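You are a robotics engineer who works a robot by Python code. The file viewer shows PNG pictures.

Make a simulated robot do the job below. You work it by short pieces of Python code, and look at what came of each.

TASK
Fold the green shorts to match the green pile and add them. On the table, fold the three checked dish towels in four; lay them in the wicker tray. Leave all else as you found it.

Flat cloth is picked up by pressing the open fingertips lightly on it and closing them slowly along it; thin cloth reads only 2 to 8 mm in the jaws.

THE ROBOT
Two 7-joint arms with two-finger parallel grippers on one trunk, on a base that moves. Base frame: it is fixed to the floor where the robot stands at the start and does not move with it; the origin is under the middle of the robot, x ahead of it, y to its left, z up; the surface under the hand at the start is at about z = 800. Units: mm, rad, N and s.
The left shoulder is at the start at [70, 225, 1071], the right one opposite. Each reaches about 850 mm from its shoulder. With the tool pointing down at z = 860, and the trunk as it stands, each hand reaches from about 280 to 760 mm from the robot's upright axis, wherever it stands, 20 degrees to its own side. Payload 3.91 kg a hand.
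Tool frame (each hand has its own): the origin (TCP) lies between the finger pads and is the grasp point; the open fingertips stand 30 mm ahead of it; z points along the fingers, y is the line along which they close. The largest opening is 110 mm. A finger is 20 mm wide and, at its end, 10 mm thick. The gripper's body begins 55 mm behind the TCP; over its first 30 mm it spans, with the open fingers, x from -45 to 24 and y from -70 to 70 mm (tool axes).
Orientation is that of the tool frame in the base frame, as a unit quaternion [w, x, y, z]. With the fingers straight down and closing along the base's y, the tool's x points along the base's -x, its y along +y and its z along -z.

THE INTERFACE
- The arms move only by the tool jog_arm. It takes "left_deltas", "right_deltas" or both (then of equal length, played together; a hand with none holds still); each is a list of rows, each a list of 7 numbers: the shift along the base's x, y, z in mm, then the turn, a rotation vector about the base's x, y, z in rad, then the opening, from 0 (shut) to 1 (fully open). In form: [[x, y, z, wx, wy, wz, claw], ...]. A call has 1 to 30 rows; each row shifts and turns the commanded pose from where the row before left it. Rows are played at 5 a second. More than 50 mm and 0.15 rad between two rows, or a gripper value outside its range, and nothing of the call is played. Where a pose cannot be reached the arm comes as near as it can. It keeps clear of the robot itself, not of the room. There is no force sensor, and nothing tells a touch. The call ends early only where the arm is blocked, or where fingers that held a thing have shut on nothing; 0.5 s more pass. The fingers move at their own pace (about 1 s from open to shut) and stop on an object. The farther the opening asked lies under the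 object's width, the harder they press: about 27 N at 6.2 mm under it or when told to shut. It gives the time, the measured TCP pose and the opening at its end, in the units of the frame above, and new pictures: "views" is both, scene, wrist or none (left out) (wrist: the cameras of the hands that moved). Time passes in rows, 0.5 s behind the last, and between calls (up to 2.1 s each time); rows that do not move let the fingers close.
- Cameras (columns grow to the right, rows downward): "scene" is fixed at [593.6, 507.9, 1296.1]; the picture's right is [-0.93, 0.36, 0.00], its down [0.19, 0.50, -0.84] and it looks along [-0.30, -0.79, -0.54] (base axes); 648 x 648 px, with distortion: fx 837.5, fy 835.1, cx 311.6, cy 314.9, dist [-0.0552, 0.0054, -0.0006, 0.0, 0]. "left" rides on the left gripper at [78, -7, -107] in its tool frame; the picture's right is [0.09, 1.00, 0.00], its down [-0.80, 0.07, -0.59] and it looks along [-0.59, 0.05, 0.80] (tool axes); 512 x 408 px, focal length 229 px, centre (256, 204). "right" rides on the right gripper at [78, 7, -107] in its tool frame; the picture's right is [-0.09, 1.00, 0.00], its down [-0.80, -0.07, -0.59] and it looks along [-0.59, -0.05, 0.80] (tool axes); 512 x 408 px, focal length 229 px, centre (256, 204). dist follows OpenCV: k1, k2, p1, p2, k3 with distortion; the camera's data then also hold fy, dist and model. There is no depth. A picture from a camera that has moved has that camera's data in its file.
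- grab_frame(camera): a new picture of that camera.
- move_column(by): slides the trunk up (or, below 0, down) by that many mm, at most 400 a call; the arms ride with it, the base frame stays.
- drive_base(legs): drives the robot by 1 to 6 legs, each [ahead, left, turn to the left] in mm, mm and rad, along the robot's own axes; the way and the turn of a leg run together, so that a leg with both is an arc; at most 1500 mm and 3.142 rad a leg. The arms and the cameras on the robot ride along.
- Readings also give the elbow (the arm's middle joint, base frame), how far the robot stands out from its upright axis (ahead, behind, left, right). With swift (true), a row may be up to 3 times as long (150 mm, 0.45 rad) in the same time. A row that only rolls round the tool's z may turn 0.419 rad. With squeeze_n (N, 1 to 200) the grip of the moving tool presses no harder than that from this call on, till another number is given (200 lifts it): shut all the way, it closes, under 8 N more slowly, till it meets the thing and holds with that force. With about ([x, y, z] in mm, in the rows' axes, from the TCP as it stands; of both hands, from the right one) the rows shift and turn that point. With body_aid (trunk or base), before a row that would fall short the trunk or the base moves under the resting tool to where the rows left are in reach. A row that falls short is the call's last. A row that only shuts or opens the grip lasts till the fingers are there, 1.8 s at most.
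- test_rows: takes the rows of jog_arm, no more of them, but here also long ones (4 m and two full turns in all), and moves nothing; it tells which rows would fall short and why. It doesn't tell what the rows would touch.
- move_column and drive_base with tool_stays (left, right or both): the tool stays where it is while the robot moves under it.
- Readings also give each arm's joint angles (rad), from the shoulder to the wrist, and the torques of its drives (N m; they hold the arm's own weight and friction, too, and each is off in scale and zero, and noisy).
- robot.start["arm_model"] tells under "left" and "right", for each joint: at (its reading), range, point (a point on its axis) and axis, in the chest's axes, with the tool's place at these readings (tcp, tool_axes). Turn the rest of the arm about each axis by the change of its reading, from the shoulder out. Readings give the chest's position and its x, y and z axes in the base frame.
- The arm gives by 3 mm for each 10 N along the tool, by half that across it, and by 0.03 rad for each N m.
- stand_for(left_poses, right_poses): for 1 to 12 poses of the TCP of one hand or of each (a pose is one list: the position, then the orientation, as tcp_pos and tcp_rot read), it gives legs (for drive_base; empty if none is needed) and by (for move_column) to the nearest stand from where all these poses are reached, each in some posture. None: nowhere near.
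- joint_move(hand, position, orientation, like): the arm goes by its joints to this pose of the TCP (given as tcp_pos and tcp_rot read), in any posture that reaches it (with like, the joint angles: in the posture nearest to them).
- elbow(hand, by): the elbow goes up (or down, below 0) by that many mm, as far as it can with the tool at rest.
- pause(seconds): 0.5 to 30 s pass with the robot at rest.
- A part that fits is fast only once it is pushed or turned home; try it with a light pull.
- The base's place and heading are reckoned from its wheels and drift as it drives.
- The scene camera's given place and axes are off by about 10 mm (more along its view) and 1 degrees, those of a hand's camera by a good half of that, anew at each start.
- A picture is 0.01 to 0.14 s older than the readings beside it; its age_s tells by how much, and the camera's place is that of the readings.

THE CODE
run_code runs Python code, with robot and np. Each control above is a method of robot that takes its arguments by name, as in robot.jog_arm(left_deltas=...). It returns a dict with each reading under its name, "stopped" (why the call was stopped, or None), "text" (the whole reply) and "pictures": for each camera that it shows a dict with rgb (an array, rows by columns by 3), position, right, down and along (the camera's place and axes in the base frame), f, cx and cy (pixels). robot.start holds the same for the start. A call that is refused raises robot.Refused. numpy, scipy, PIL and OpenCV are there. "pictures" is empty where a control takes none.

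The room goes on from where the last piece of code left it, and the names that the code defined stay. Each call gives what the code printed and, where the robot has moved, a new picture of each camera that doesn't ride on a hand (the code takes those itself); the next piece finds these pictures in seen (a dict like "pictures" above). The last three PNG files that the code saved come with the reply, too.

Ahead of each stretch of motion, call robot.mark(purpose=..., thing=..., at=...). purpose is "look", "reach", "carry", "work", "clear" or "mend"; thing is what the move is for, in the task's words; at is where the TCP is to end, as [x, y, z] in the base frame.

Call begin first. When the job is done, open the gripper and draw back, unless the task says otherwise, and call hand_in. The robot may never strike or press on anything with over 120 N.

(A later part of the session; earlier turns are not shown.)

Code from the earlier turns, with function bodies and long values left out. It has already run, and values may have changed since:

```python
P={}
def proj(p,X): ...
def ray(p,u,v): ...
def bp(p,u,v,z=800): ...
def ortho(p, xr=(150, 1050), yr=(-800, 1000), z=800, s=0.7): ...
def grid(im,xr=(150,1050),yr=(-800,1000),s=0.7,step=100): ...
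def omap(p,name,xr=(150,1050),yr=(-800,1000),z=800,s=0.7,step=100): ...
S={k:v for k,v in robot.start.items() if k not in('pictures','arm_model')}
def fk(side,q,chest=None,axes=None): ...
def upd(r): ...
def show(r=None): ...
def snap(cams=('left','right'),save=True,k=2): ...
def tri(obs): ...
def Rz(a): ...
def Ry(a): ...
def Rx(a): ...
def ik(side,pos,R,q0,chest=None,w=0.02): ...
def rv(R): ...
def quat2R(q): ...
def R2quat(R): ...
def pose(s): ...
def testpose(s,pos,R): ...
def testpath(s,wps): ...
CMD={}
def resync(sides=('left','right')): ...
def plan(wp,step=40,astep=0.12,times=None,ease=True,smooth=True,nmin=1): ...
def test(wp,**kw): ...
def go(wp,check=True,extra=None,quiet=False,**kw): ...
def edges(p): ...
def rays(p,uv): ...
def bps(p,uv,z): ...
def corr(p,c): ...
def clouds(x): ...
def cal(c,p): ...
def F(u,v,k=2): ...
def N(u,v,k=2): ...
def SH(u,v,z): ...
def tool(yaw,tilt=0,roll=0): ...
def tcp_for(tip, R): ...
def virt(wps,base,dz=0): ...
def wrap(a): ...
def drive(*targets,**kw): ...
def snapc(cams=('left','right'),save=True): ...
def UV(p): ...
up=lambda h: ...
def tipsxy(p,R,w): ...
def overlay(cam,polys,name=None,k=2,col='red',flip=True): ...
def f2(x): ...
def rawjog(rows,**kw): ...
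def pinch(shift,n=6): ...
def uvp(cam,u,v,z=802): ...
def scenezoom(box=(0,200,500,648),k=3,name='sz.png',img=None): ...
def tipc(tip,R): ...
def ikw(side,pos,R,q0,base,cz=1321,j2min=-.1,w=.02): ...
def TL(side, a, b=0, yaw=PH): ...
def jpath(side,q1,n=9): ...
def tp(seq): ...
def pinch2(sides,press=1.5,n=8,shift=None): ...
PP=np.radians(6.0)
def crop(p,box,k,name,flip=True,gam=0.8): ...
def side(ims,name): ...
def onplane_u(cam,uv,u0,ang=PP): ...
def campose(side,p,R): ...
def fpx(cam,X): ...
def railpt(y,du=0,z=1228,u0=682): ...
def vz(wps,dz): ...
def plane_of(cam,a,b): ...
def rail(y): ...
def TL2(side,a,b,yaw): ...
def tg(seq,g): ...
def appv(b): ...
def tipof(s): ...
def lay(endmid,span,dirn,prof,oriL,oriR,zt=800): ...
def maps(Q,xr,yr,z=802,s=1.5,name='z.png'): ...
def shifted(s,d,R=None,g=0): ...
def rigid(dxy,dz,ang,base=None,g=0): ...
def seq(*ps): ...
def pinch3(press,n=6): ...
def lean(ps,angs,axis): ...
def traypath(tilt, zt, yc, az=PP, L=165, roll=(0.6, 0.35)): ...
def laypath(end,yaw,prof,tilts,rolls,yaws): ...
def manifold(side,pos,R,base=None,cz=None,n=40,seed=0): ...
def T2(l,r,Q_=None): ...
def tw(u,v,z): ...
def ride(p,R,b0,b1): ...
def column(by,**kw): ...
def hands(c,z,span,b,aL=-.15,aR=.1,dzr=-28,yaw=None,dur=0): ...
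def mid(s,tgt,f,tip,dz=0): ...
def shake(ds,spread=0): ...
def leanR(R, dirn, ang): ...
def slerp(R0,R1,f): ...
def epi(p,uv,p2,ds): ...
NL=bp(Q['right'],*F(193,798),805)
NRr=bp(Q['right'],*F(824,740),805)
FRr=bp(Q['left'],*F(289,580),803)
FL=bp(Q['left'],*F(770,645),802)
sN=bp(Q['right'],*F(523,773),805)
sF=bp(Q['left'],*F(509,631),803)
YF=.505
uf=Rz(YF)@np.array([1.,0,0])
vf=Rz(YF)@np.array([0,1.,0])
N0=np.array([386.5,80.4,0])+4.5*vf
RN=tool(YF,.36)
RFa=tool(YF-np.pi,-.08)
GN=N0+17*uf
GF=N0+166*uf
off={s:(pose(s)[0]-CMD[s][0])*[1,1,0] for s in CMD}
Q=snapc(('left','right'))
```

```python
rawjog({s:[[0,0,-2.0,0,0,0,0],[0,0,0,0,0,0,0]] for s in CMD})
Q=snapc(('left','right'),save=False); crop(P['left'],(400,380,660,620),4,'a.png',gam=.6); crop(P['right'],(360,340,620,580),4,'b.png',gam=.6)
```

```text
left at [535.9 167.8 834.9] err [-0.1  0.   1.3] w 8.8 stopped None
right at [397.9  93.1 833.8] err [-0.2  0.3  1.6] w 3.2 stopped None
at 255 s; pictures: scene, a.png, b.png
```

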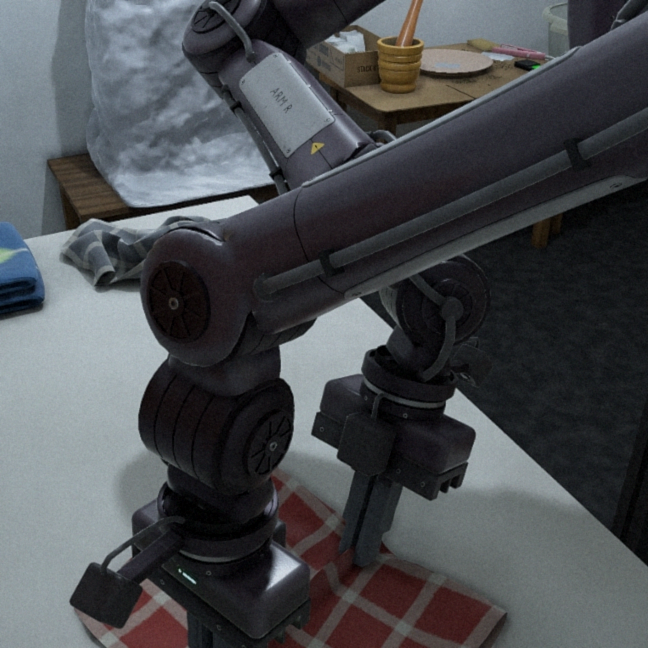

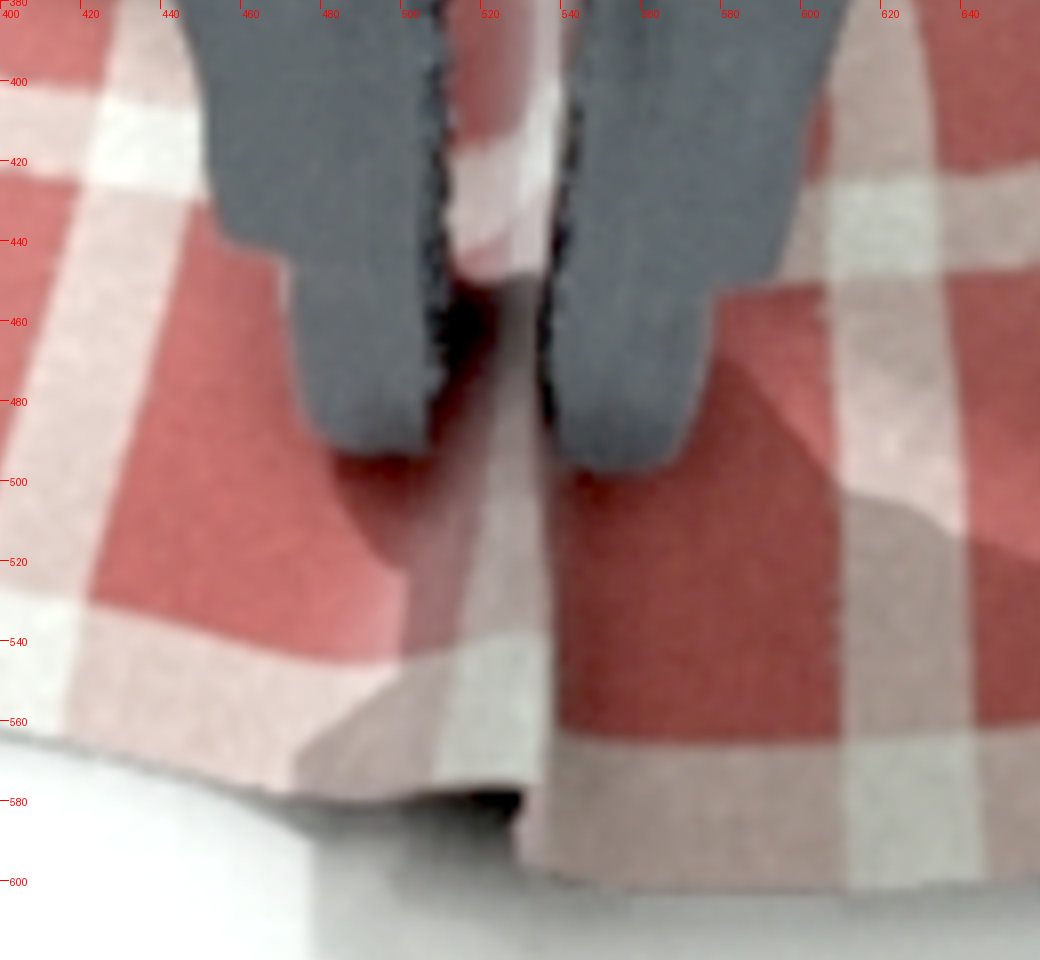

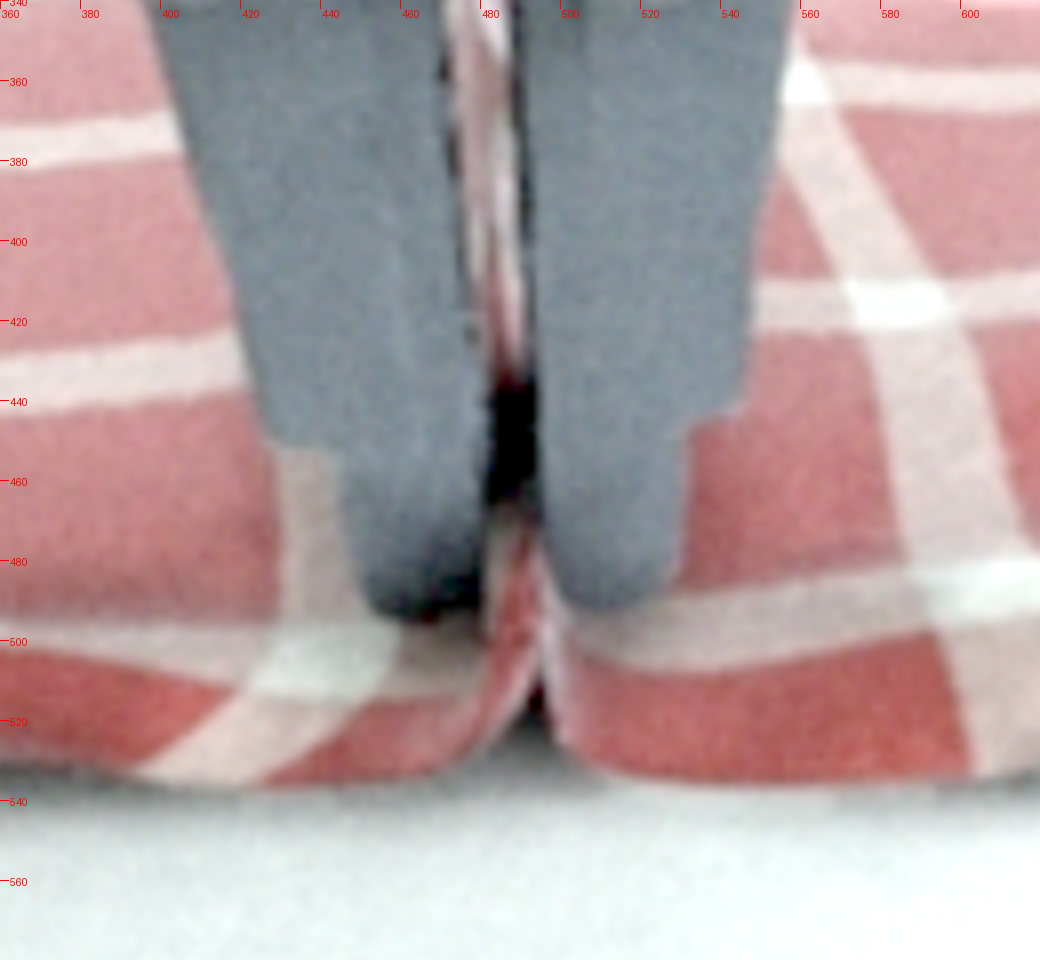

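```python
def setpair():
    global PB
    tl,tr=tipof('left'),tipof('right'); d=tl-tr
    PB=dict(psi=np.arctan2(d[1],d[0]),span=np.linalg.norm(d[:2]),R={s:CMD[s][1] for s in CMD},dz=d[2],mid=(tl+tr)/2); print(PB['psi'],PB['span'],PB['mid'],PB['dz'])
def pair(m,z,psi,b,da=(0,0),g=0,ds=0,bR=None):
    e=np.array([np.cos(psi),np.sin(psi),0]); tr=np.array([np.sin(psi),-np.cos(psi),0]); out={}
    for s,sg,a,bb in (('left',1,da[0],b),('right',-1,da[1],b if bR is None else bR)):
        R=Rz(psi-PB['psi'])@PB['R'][s]
        if a: R=leanR(R,e,a)
        if bb: R=leanR(R,tr,bb)
        out[s]=(tipc(np.array([m[0],m[1],z])+sg*e*(PB['span']+ds)/2+up(sg*PB['dz']/2),R),R,g)
    return out
def pairlay(end,z0,psi,prof,**kw):
    tr=np.array([np.sin(psi),-np.cos(psi)])
    return [pair(np.array(end[:2])+d*tr,z0+h,psi,b,**kw) for d,h,b in prof]
setpair()
m0=PB['mid']; END=(425,135); PS=1.3
A1=[pair(m0+[3,-2,0],870,PB['psi']+.03,0),pair(m0+[35,-18,0],945,PB['psi']+.3,.1)]
A2=pairlay(END,800,PS,[(128,148,.3),(112,120,.35),(62,88,.42),(20,45,.48),(-6,14,.5)])
WP=seq(*A1,*A2); print(test(WP))
for s in WP:
    q=np.array(S[s+'_joint angles'])
    for p,R,g in WP[s]:
        q,e1,e2,pts=ikw(s,p,R,q,S['robot x, y, heading'],1280,j2min=-.2); print(s,p.round(),q.round(2),round(e1,1),pts[3].round(),(p+R@[78,0,-107]).round())
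```

```text
0.49630881529271875 148.73641660554662 [472.694 133.415 803.907] -0.4324611290626308
15 rows: every row is in reach
left [538. 168. 900.] [ 1.66  0.   -2.18  1.21 -1.02  0.22 -0.02] 0.0 [ 325.  324. 1298.] [ 598.  203. 1012.]
left [556. 169. 975.] [ 1.77  0.1  -2.05  1.29 -1.09  0.22  0.22] 0.0 [ 315.  350. 1331.] [ 596.  227. 1087.]
left [559. 173. 976.] [ 1.72  0.22 -1.96  1.46 -1.06 -0.08  0.75] 0.0 [ 305.  383. 1318.] [ 545.  249. 1084.]
left [542. 177. 948.] [ 1.68  0.28 -1.99  1.56 -0.98 -0.19  0.77] 0.0 [ 299.  400. 1304.] [ 523.  255. 1054.]
left [492. 191. 915.] [ 1.63  0.41 -2.06  1.78 -0.87 -0.4   0.8 ] 0.0 [ 279.  435. 1289.] [ 466.  270. 1018.]
left [450. 203. 871.] [ 1.56  0.49 -2.18  1.89 -0.68 -0.59  0.73] 0.0 [ 264.  455. 1267.] [418. 284. 971.]
left [425. 210. 840.] [ 1.51  0.52 -2.27  1.91 -0.53 -0.67  0.66] 0.0 [ 257.  461. 1251.] [391. 291. 939.]
right [402.  89. 898.] [ 1.03  0.52 -1.48  1.99 -1.39 -0.82  2.61] 0.0 [ 399. -242. 1144.] [307.  32. 971.]
right [446.  57. 973.] [ 1.24  0.66 -1.42  2.1  -1.47 -0.58  2.34] 0.0 [ 411. -277. 1203.] [ 365.  -19. 1046.]
right [518.  21. 975.] [ 1.27  0.89 -1.44  2.02 -1.17 -0.5   1.43] 0.0 [ 385. -336. 1222.] [ 469.  -80. 1045.]
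right [501.  26. 947.] [ 1.21  0.87 -1.5   2.05 -1.08 -0.64  1.41] 0.0 [ 383. -334. 1208.] [ 449.  -75. 1015.]
right [451.  40. 914.] [ 1.12  0.81 -1.6   2.13 -1.02 -0.89  1.46] 0.0 [ 384. -319. 1184.] [394. -60. 981.]
right [409.  51. 870.] [ 1.08  0.72 -1.8   2.11 -0.78 -1.09  1.38] 0.0 [ 387. -297. 1165.] [349. -47. 935.]
right [384.  58. 839.] [ 1.11  0.62 -1.99  2.07 -0.59 -1.17  1.35] 0.0 [ 397. -271. 1161.] [322. -39. 904.]
at 255 s; pictures: scene
```

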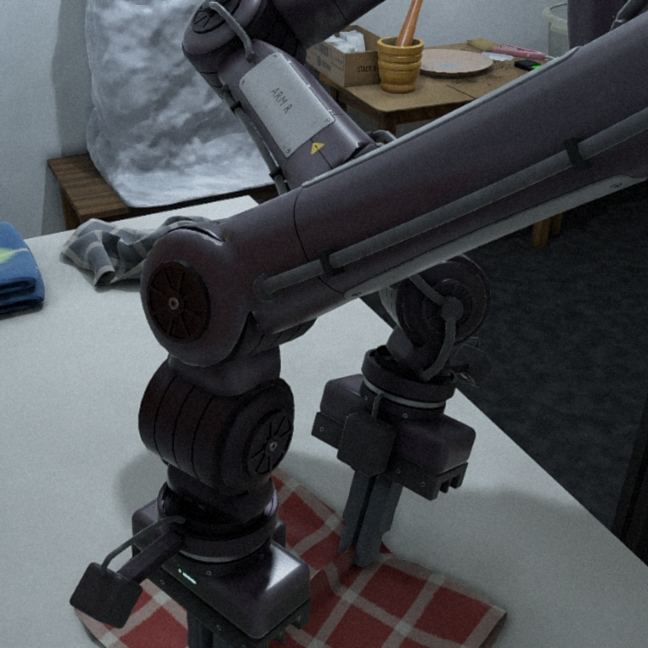

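```python
robot.mark(purpose='work',thing='red checked dish towel',at=[float(x) for x in A2[-1]['left'][0]])
go(seq(*A1,A2[0]),step=28,astep=.1); Q=snapc(('left','right','scene'))
```

```text
left 13 rows; at [559.2 171.6 975.1] err [ 0.2 -1.  -1.2] rot [ 0.001 -0.002  0.002] w 5.2 q [1.716, 0.237, -1.936, 1.489, -1.077, -0.103, 0.756]
right 13 rows; at [518.2  20.5 974.3] err [ 0.4 -0.6 -0.8] rot [ 0.008 -0.002 -0.003] w 3.2 q [1.529, 0.881, -1.752, 2.063, -1.028, -0.438, 1.522]
at 259 s; pictures: scene, left.png, right.png, scene.png
```

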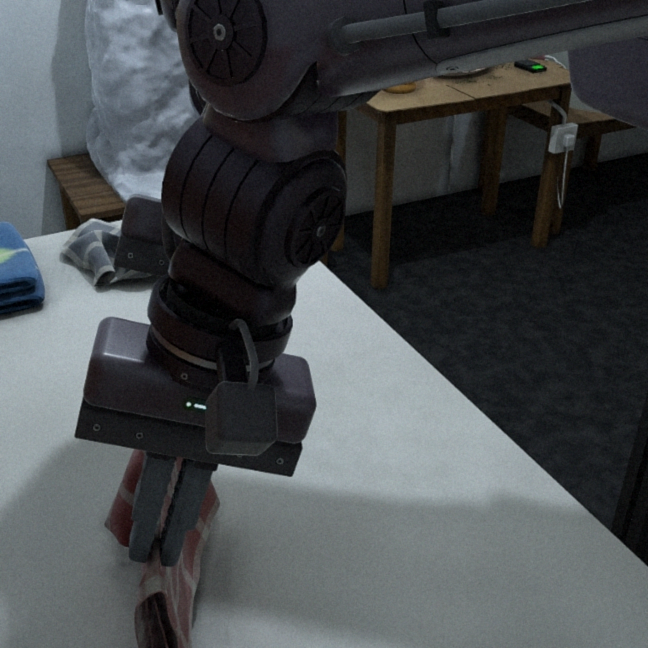

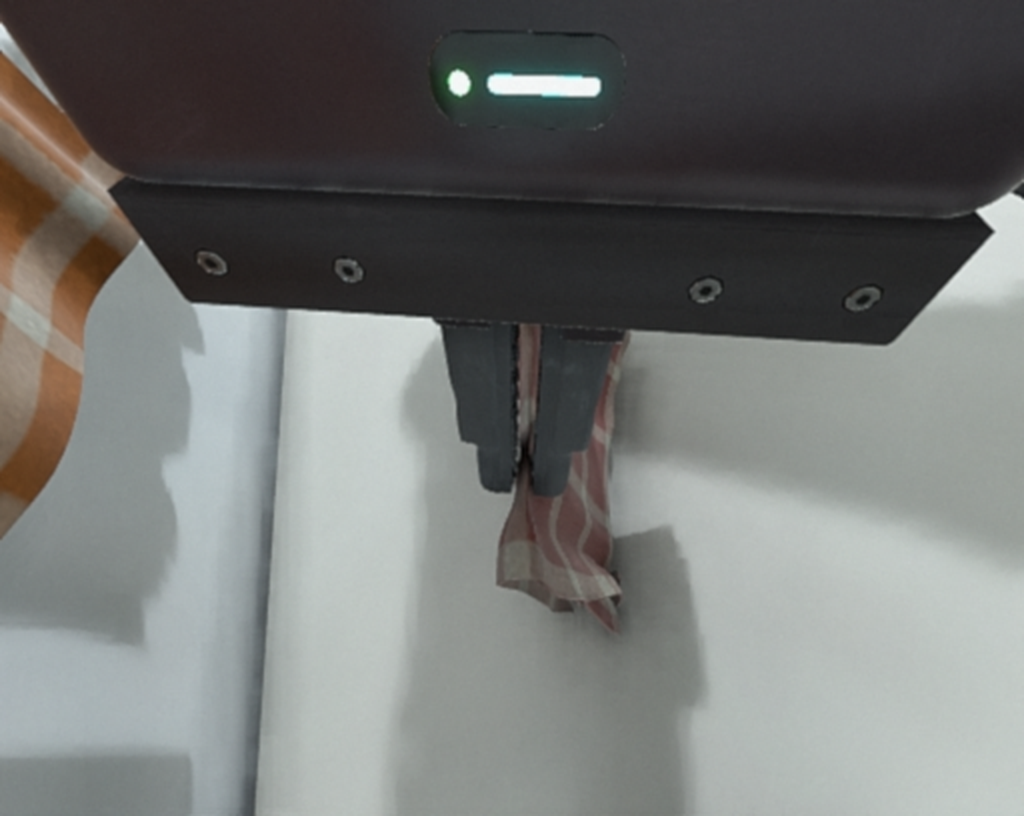

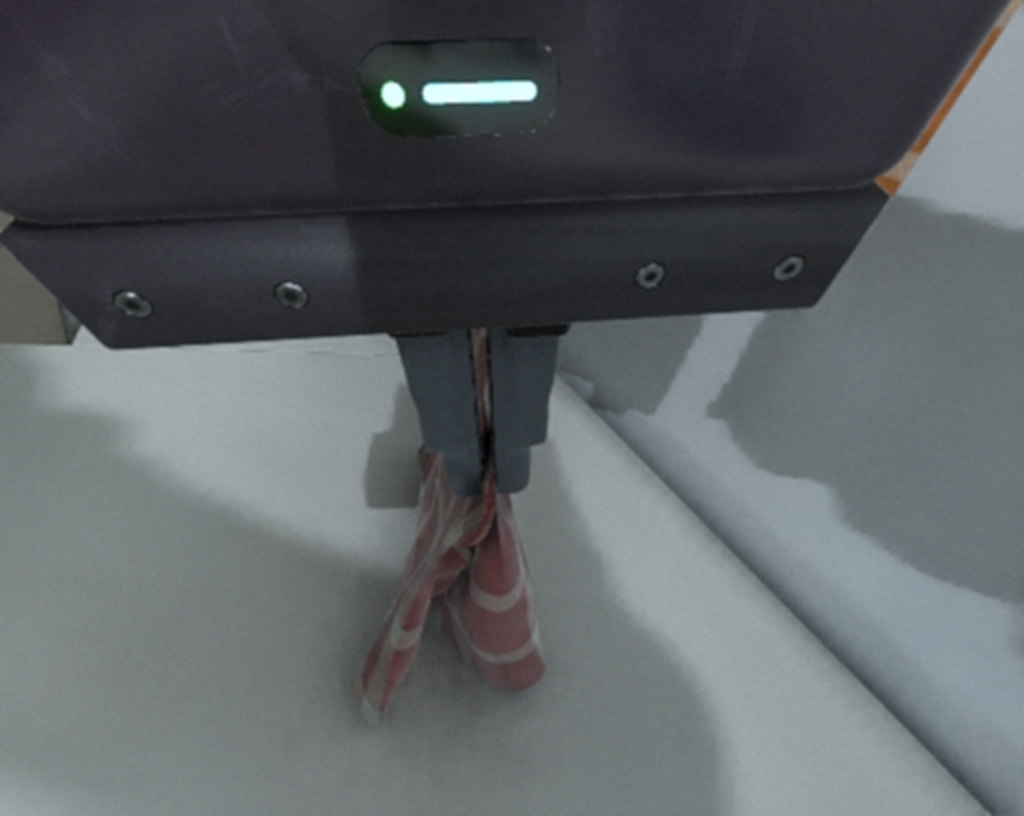

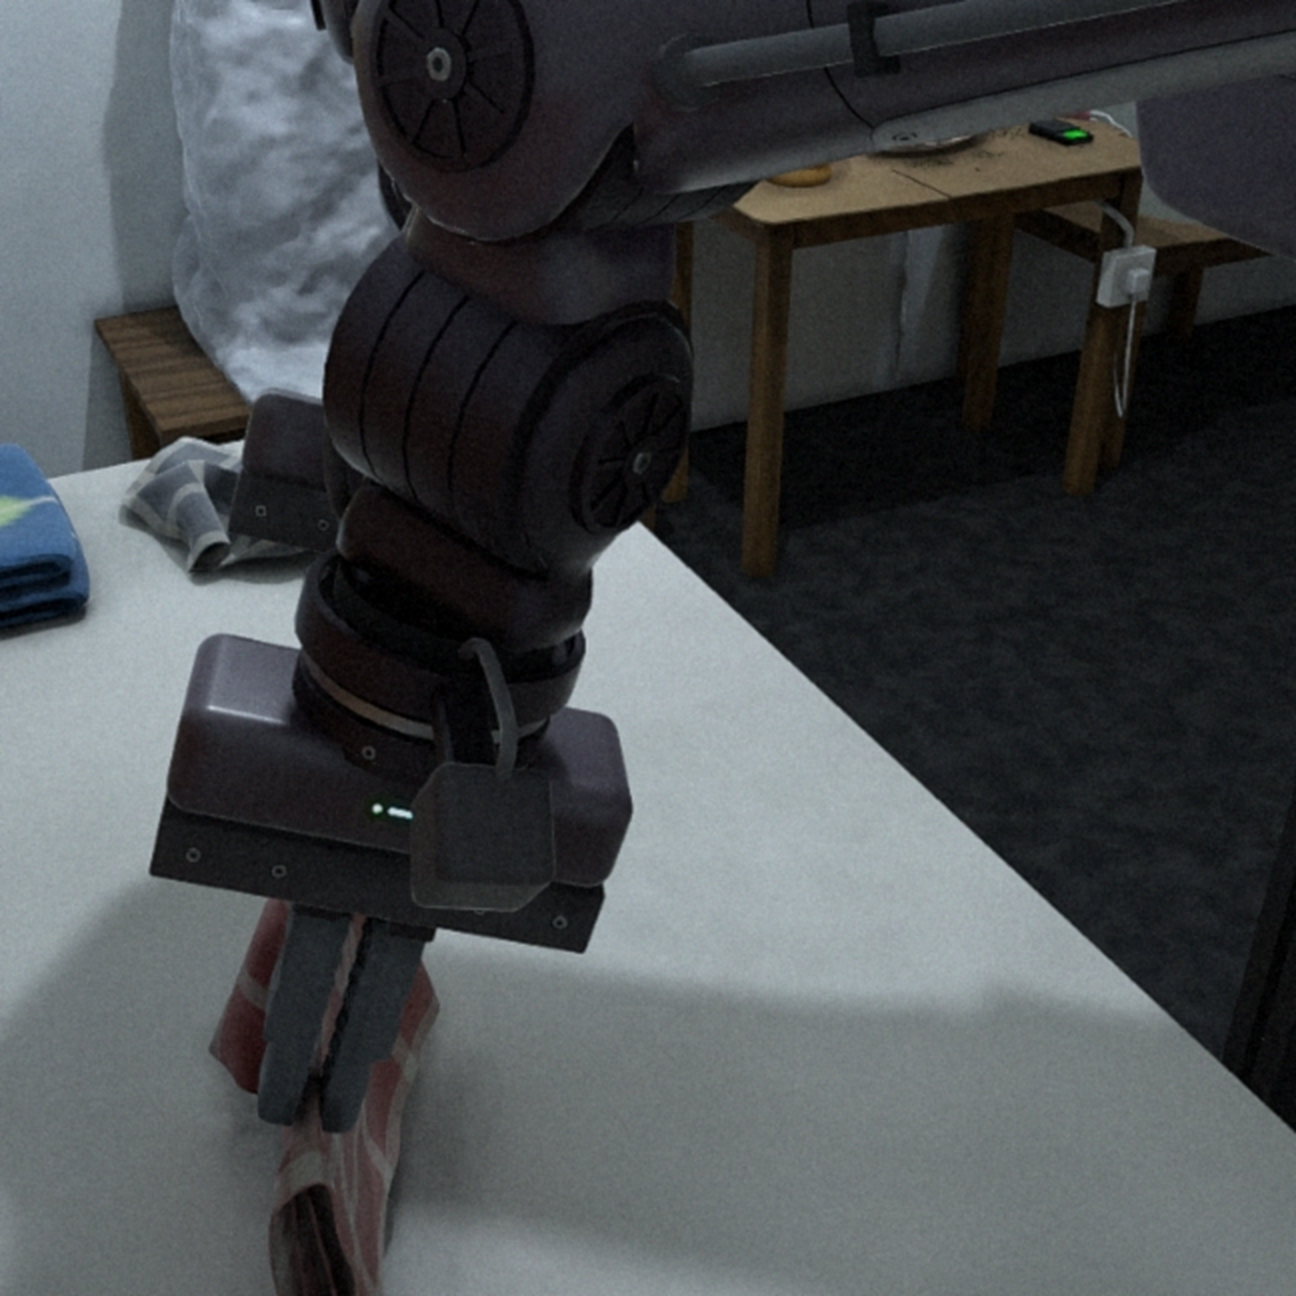

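```python
A3=pairlay(END,800,PS,[(116,128,.33),(82,114,.38),(38,82,.44),(0,44,.48),(-24,14,.5)])
go(seq(*A3),step=28); Q=snapc(('left','right','scene'))
```

```text
left 9 rows; at [406.9 215.5 838.9] err [-0.4  0.8 -1.1] rot [-0.002  0.004 -0.   ] w 5.8 q [1.452, 0.613, -2.217, 1.981, -0.525, -0.733, 0.571]
right 9 rows; at [366.4  63.8 839.3] err [0.1 0.7 0.4] rot [ 0.008  0.001 -0.002] w 3.2 q [1.204, 0.483, -2.079, 2.075, -0.796, -1.185, 1.695]
at 261 s; pictures: scene, left.png, right.png, scene.png
```

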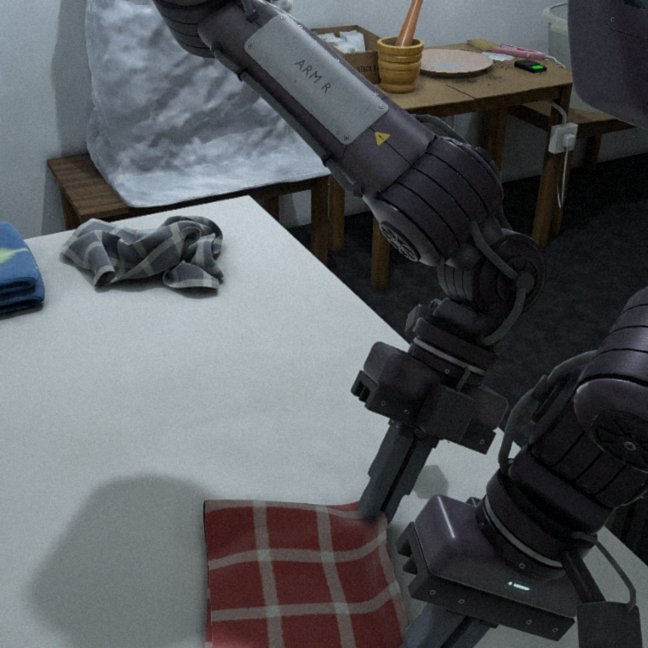

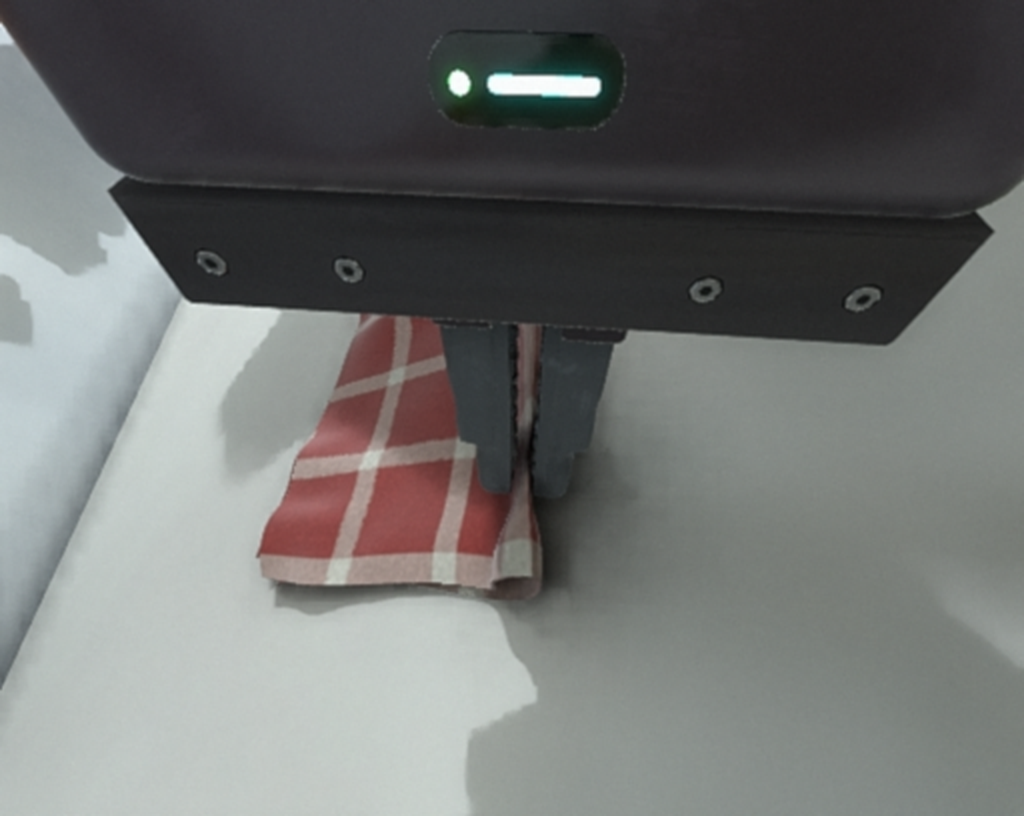

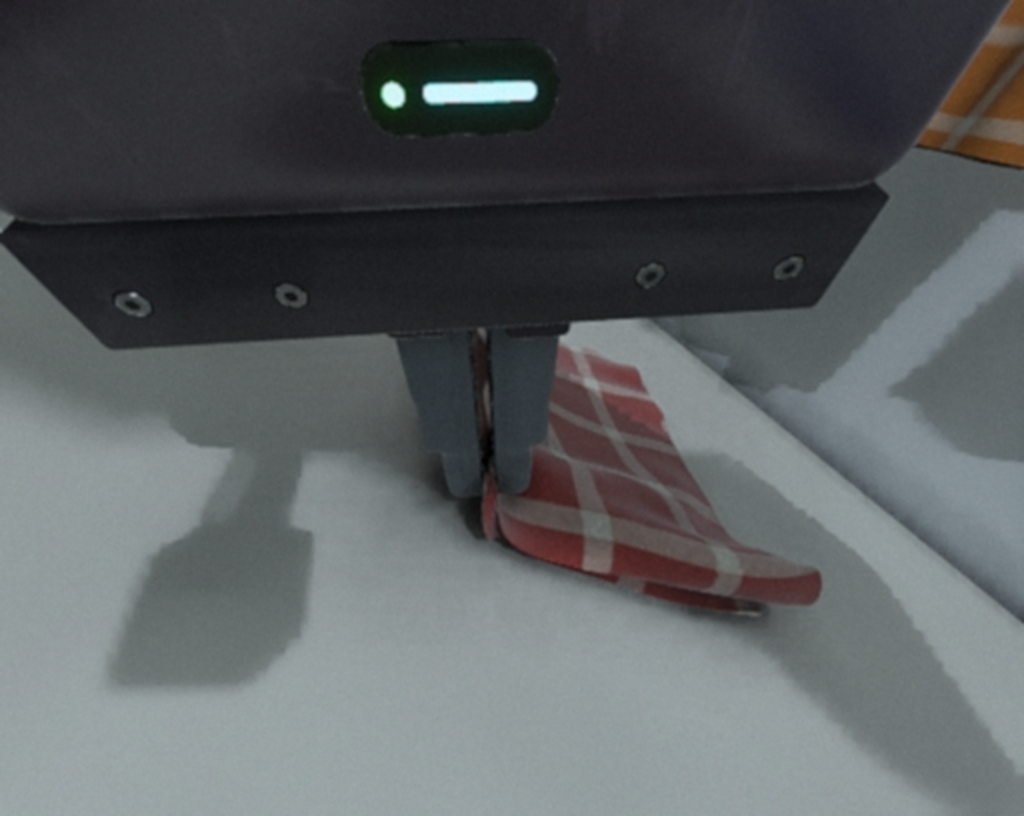

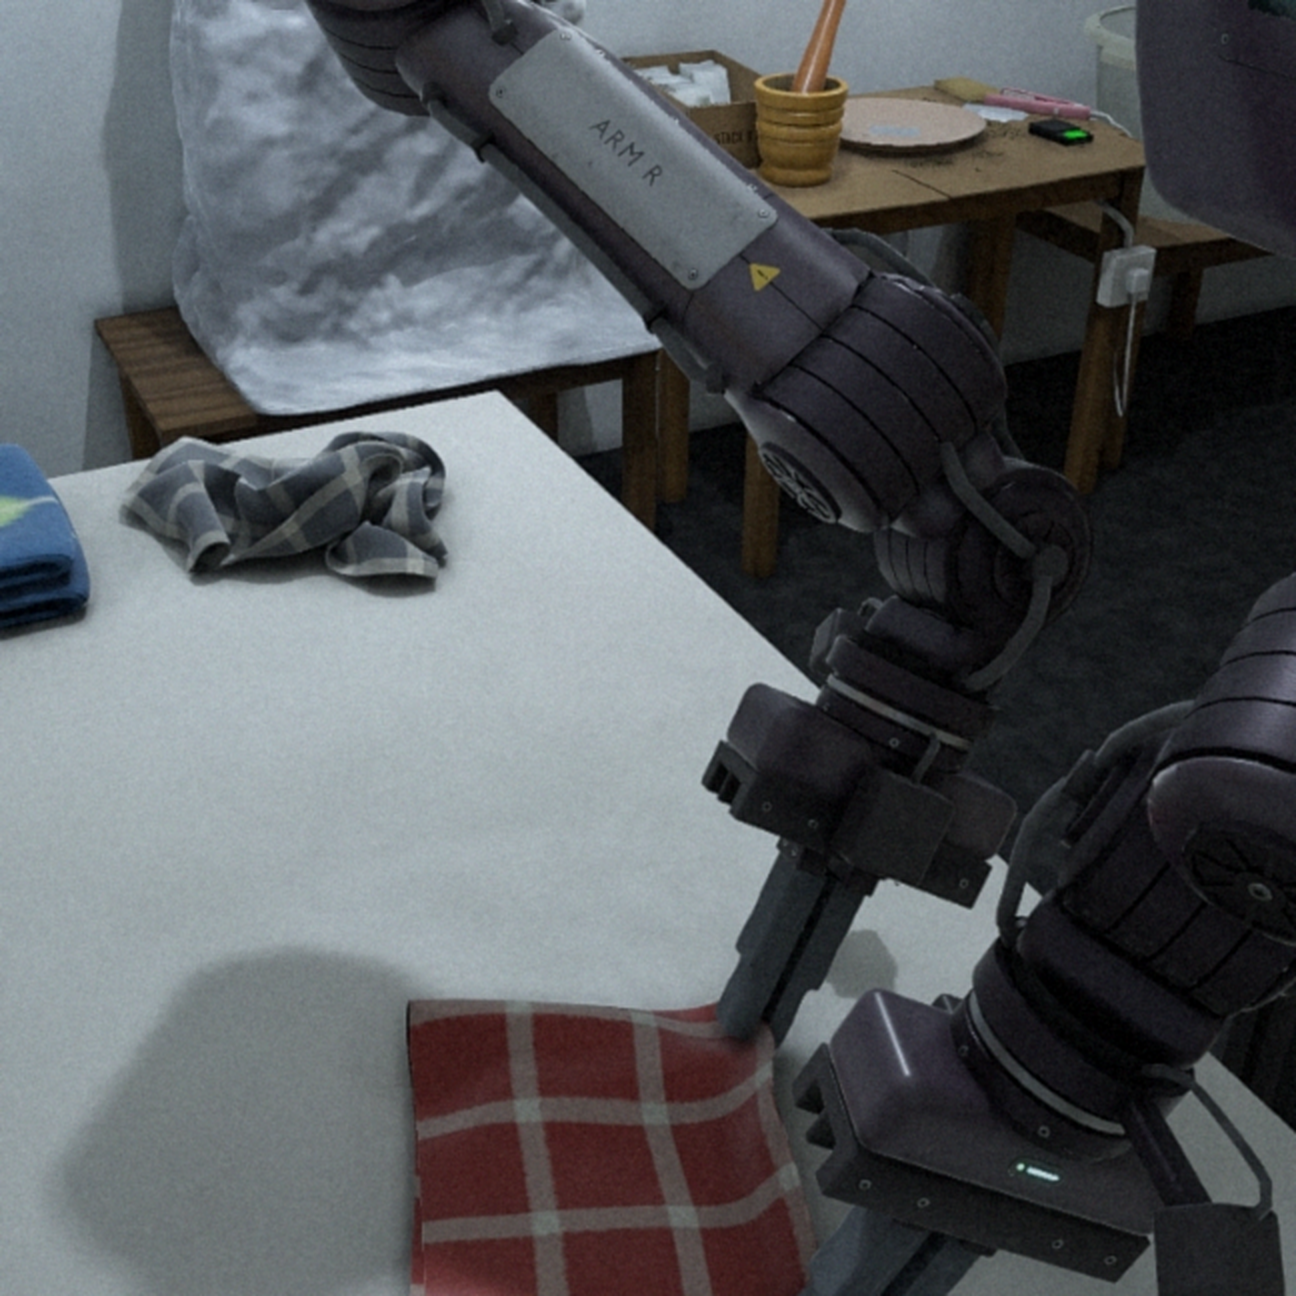

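```python
trd=np.array([np.sin(PS),-np.cos(PS),0])
print((bp(Q['left'],*F(260,556),812)-tipof('left'))@trd,(bp(Q['right'],*F(820,585),820)-tipof('right'))@trd)
PT=np.pi/2+PP
def traylay(vm,zf,uend=40,L=128,da=(.15,.22)):
    prof=[(uend+L-8,zf+150,1.1),(uend+L-14,zf+122,1.0),(uend+L-45,zf+100,.85),(uend+45,zf+70,.62),(uend+14,zf+40,.46),(uend,zf+16,.36)]
    return [pair(tw(u,vm,0),z,PT,b,da=da) for u,z,b in prof]
C1=[pair(np.array(END)+40*trd[:2],890,PS,.5),pair((530,125),1010,PS+.03,.7,da=(.05,.1)),pair((585,150),1125,PS+.06,.95,da=(.1,.15))]
print(test(seq(*C1)))
BT=(19,45,.55); DZ=-135
TLY=traylay(145,806)
pre=pair(tw(60,40,0),990,PT,1.05,da=(.15,.22))
W=seq(pre,*TLY)
Wv={s:seq(*C1)[s]+virt(W[s],BT,DZ) for s in W}
print(test(Wv))
for s in W:
    q=np.array(S[s+'_joint angles'])
    for p,R,g in seq(*C1)[s]:
        q,e1,e2,pts=ikw(s,p,R,q,S['robot x, y, heading'],1280,j2min=-.2); print(s,p.round(),q.round(2),round(e1,1),pts[3].round())
    p,R=ride(p,R,np.array(S['robot x, y, heading']),BT)
    for p,R,g in [(p+up(DZ),R,0)]+W[s]:
        q,e1,e2,pts=ikw(s,p,R,q,BT,1280+DZ,j2min=-.2); print(s,p.round(),q.round(2),round(e1,1),pts[3].round(),(p+R@[78,0,-107]).round())
```

```text
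129.13925537881406 146.94632712421648
10 rows: every row is in reach
26 rows: every row is in reach
left [469. 198. 916.] [ 1.59  0.53 -2.05  1.92 -0.81 -0.55  0.76] 0.0 [ 259.  462. 1277.]
left [ 528.  198. 1032.] [ 1.76  0.54 -1.92  1.95 -0.93 -0.56  0.86] 0.0 [ 253.  464. 1326.]
left [ 576.  223. 1142.] [ 1.89  0.62 -1.84  1.95 -0.9  -0.62  0.84] 0.0 [ 229.  479. 1357.]
left [ 493.  396. 1007.] [ 1.89  0.62 -1.84  1.95 -0.9  -0.62  0.84] 0.0 [  85.  536. 1222.] [ 390.  444. 1076.]
left [ 601.  537. 1004.] [ 1.82  0.53 -1.98  1.39 -0.48 -0.4   0.46] 0.0 [ 112.  526. 1203.] [ 490.  577. 1064.]
left [689. 651. 969.] [ 1.52  0.07 -2.15  0.26 -0.21  0.17  0.42] 0.3 [ 214.  432. 1121.] [ 575.  692. 1024.]
left [684. 651. 943.] [ 1.48 -0.02 -2.57  0.13 -0.14  0.33  0.79] 3.0 [ 222.  414. 1101.] [ 577.  692. 1009.]
left [656. 648. 925.] [ 1.61  0.06 -2.57  0.4  -0.25  0.33  0.74] 0.0 [ 213.  436. 1142.] [ 559.  690. 1005.]
left [623. 645. 900.] [ 1.59  0.02 -2.57  0.32 -0.47  0.5   0.6 ] 0.0 [ 220.  425. 1136.] [547. 689. 998.]
left [596. 642. 872.] [ 1.52 -0.04 -2.57  0.18 -0.64  0.62  0.46] 2.1 [ 226.  410. 1114.] [537. 688. 981.]
left [585. 641. 849.] [ 1.5  -0.04 -2.57  0.19 -0.7   0.62  0.41] 7.8 [ 226.  409. 1108.] [537. 688. 963.]
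right [428.  46. 915.] [ 1.39  0.65 -1.93  2.18 -1.03 -0.96  1.75] 0.0 [ 418. -273. 1229.]
right [ 492.   44. 1031.] [ 1.61  0.8  -1.81  2.29 -1.08 -0.88  1.61] 0.0 [ 405. -313. 1285.]
right [ 546.   67. 1141.] [ 1.79  0.77 -1.7   2.24 -1.15 -0.85  1.5 ] 0.0 [ 404. -306. 1328.]
right [ 511.  239. 1006.] [ 1.79  0.77 -1.7   2.24 -1.15 -0.85  1.5 ] 0.0 [ 488. -160. 1193.] [ 478.  115. 1039.]
right [ 621.  379. 1003.] [ 1.79  0.47 -1.91  1.61 -0.54 -0.68  1.  ] 0.0 [ 489.  -70. 1200.] [ 595.  252. 1028.]
right [709. 494. 968.] [ 1.59 -0.01 -1.98  0.72 -0.33 -0.36  0.81] 0.1 [ 441.   64. 1145.] [682. 367. 990.]
right [705. 494. 942.] [ 1.55 -0.03 -1.95  0.66 -0.37 -0.29  0.83] 0.0 [ 437.   69. 1134.] [679. 367. 969.]
right [676. 491. 923.] [ 1.55 -0.   -1.88  0.74 -0.48 -0.26  0.91] 0.0 [ 441.   62. 1134.] [655. 364. 955.]
right [643. 487. 897.] [ 1.53 -0.   -1.8   0.73 -0.62 -0.15  0.99] 0.0 [ 440.   63. 1129.] [630. 361. 936.]
right [615. 484. 869.] [ 1.49 -0.01 -1.75  0.71 -0.69 -0.07  1.04] 0.0 [ 438.   66. 1118.] [609. 359. 911.]
right [604. 483. 846.] [ 1.45 -0.05 -1.74  0.63 -0.71  0.01  1.04] 0.0 [ 430.   73. 1107.] [602. 358. 890.]
at 261 s; pictures: scene
```

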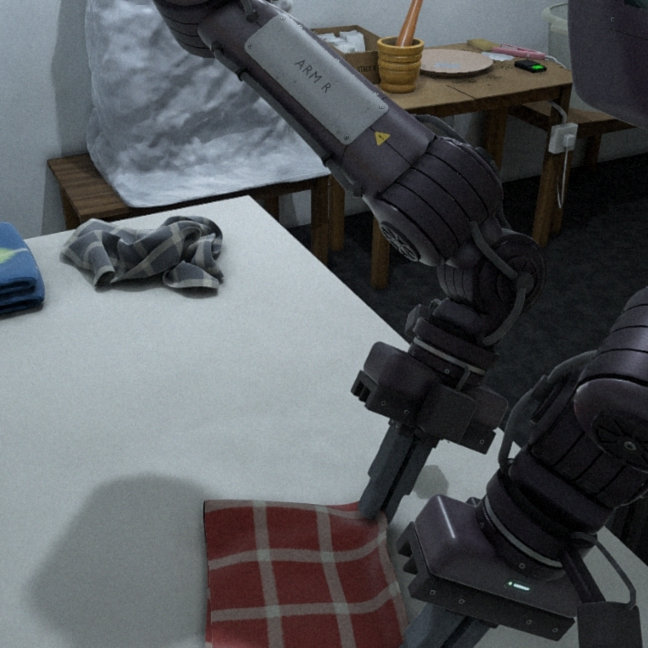

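```python
BT=(19,55,.5); DZ=-160
C1=[pair(np.array(END)+45*trd[:2],895,PS,.5),pair((545,90),1020,PS+.05,.75,da=(.05,.1)),pair((600,75),1140,PS+.1,1.0,da=(.1,.15))]
TLY=traylay(140,806)
PRE=[pair((598,440),978,PT,1.0,da=(.15,.22)),pair(tw(85,125,0),970,PT,1.08,da=(.15,.22))]
W=seq(*PRE,*TLY)
Wv={s:seq(*C1)[s]+virt(W[s],BT,DZ) for s in W}
print(test(Wv))
for s in W:
    q=np.array(S[s+'_joint angles'])
    for p,R,g in seq(*C1)[s]:
        q,e1,e2,pts=ikw(s,p,R,q,S['robot x, y, heading'],1280,j2min=-.2); print(s,p.round(),q.round(2),round(e1,1),pts[3].round())
    p,R=ride(p,R,np.array(S['robot x, y, heading']),BT)
    for p,R,g in [(p+up(DZ),R,0)]+W[s]:
        q,e1,e2,pts=ikw(s,p,R,q,BT,1280+DZ,j2min=-.2); print(s,p.round(),q.round(2),round(e1,1),pts[3].round(),(p+R@[78,0,-107]).round())
```

```text
28 rows: every row is in reach
left [474. 196. 921.] [ 1.6   0.52 -2.04  1.91 -0.82 -0.54  0.77] 0.0 [ 261.  460. 1280.]
left [ 541.  163. 1041.] [ 1.75  0.43 -1.88  1.9  -0.97 -0.61  0.95] 0.0 [ 275.  436. 1325.]
left [ 587.  147. 1156.] [ 1.88  0.35 -1.77  1.83 -1.07 -0.71  1.08] 0.0 [ 279.  413. 1365.]
left [540. 312. 996.] [ 1.88  0.35 -1.77  1.83 -1.07 -0.71  1.08] 0.0 [ 174.  491. 1205.] [ 435.  361. 1060.]
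left [566. 505. 993.] [ 1.9   0.66 -1.94  1.64 -0.67 -0.5   0.58] 0.0 [  99.  548. 1193.] [ 459.  545. 1059.]
left [617. 624. 983.] [ 1.79  0.61 -2.02  1.21 -0.36 -0.25  0.35] 0.0 [ 116.  545. 1169.] [ 504.  664. 1040.]
left [689. 646. 969.] [ 1.64  0.29 -2.02  0.63 -0.3  -0.02  0.33] 0.0 [ 195.  486. 1132.] [ 576.  687. 1024.]
left [685. 646. 943.] [ 1.62  0.23 -2.04  0.54 -0.38  0.05  0.32] 0.0 [ 207.  473. 1126.] [ 577.  687. 1009.]
left [657. 643. 925.] [ 1.66  0.27 -2.07  0.63 -0.53  0.07  0.32] 0.0 [ 199.  482. 1139.] [ 560.  685. 1005.]
left [624. 640. 900.] [ 1.68  0.2  -2.14  0.55 -0.74  0.22  0.29] 0.0 [ 211.  467. 1143.] [548. 684. 998.]
left [597. 637. 872.] [ 1.65  0.14 -2.23  0.46 -0.85  0.34  0.26] 0.0 [ 222.  452. 1134.] [537. 683. 981.]
left [586. 636. 849.] [ 1.59  0.03 -2.47  0.31 -0.83  0.56  0.34] 0.1 [ 237.  427. 1112.] [537. 683. 963.]
right [433.  45. 920.] [ 1.4   0.66 -1.93  2.18 -1.03 -0.94  1.75] 0.0 [ 418. -276. 1233.]
right [ 508.    8. 1040.] [ 1.64  1.01 -1.86  2.34 -0.88 -0.87  1.33] 0.0 [ 370. -364. 1288.]
right [ 563.   -9. 1155.] [ 1.81  1.19 -1.75  2.35 -0.81 -0.75  1.01] 0.0 [ 330. -403. 1308.]
right [556. 154. 995.] [ 1.81  1.19 -1.75  2.35 -0.81 -0.75  1.01] 0.0 [ 430. -286. 1148.] [ 521.   31. 1026.]
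right [587. 347. 992.] [ 1.71  0.55 -1.71  1.78 -0.71 -0.73  1.  ] 0.0 [ 486. -107. 1156.] [ 561.  220. 1019.]
right [637. 467. 982.] [ 1.67  0.16 -1.8   1.19 -0.5  -0.61  0.83] 0.0 [ 463.    9. 1145.] [ 610.  339. 1006.]
right [710. 489. 968.] [ 1.59 -0.01 -1.86  0.75 -0.37 -0.38  0.7 ] 0.0 [ 440.   53. 1123.] [682. 362. 990.]
right [705. 489. 942.] [ 1.56 -0.03 -1.82  0.69 -0.41 -0.31  0.72] 0.0 [ 437.   59. 1113.] [680. 362. 969.]
right [677. 486. 923.] [ 1.55 -0.   -1.75  0.76 -0.53 -0.29  0.8 ] 0.0 [ 441.   53. 1112.] [656. 359. 955.]
right [643. 482. 897.] [ 1.53 -0.01 -1.67  0.75 -0.69 -0.19  0.89] 0.0 [ 439.   55. 1106.] [630. 356. 936.]
right [616. 479. 869.] [ 1.49 -0.03 -1.62  0.73 -0.76 -0.12  0.94] 0.0 [ 436.   58. 1095.] [609. 354. 911.]
right [604. 478. 846.] [ 1.45 -0.06 -1.6   0.65 -0.79 -0.05  0.95] 0.0 [ 430.   66. 1085.] [602. 353. 890.]
at 261 s; pictures: scene
```

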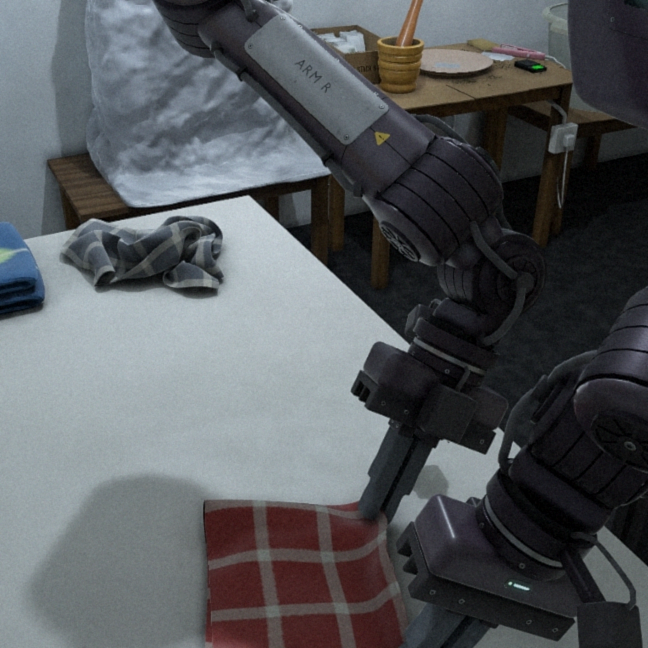

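```python
robot.mark(purpose='carry',thing='red checked dish towel',at=[float(x) for x in TLY[-1]['left'][0]])
go(seq(*C1),step=36)
print(S['left_elbow'],S['right_elbow'])
def predict(side,wps,q,base,cz,pr=True):
    out=[]
    for p,R,g in wps:
        q,e1,e2,pts=ikw(side,p,R,q,base,cz,j2min=-.2); out.append(pts[3])
        if pr: print(side,p.round(),q.round(2),round(e1,1),pts[3].round())
    return np.array(out)
p,R=ride(*CMD['left'],np.array(S['robot x, y, heading']),BT)
for z,q,e in manifold('left',*CMD['left'],n=30)[::3]:
    print(q.round(2),e.round(),predict('left',[(p+up(DZ),R,0)]+W['left'][:3],q,BT,1280+DZ,False)[:,1].round())
Q=snapc(('left','right'))
```

```text
left 12 rows; at [ 588.1  146.8 1154.4] err [ 0.9 -0.5 -1.3] rot [-0.     0.002 -0.004] w 5.0 q [1.859, 0.363, -1.738, 1.852, -1.093, -0.724, 1.07]
right 12 rows; at [ 564.    -9.5 1153.9] err [ 0.7 -0.5 -0.6] rot [-0.    -0.     0.001] w 3.0 q [1.772, 1.19, -1.696, 2.37, -0.841, -0.768, 1.023]
[278.0, 417.0, 1359.0] [331.0, -404.0, 1303.0]
[ 0.65  0.1  -0.84  1.89  0.56 -1.43 -1.53] [ 213.  329. 1049.] [392. 346. 379. 408.]
[ 0.66  0.16 -0.75  1.92 -0.07 -1.44 -0.97] [ 211.  347. 1053.] [409. 407. 443. 442.]
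[ 0.71  0.17 -0.68  1.89 -0.59 -1.43 -0.51] [ 222.  353. 1065.] [418. 467. 492. 464.]
[ 0.8   0.17 -0.67  1.85 -0.97 -1.4  -0.13] [ 240.  358. 1084.] [428. 502. 515. 475.]
[ 0.95  0.21 -0.77  1.8  -1.26 -1.31  0.26] [ 261.  376. 1121.] [450. 529. 532. 482.]
[ 1.17  0.31 -1.    1.79 -1.33 -1.15  0.57] [ 278.  404. 1179.] [482. 549. 546. 488.]
[ 1.22  0.32 -1.04  1.79 -1.32 -1.12  0.61] [ 279.  409. 1190.] [487. 552. 548. 489.]
[ 1.47  0.38 -1.33  1.8  -1.26 -0.95  0.81] [ 285.  425. 1258.] [503. 560. 554. 491.]
[ 1.63  0.38 -1.5   1.81 -1.19 -0.85  0.92] [ 285.  426. 1300.] [504. 559. 553. 491.]
[ 1.8   0.36 -1.68  1.83 -1.12 -0.75  1.03] [ 282.  419. 1343.] [497. 553. 549. 488.]
at 264 s; pictures: scene, left.png, right.png
```

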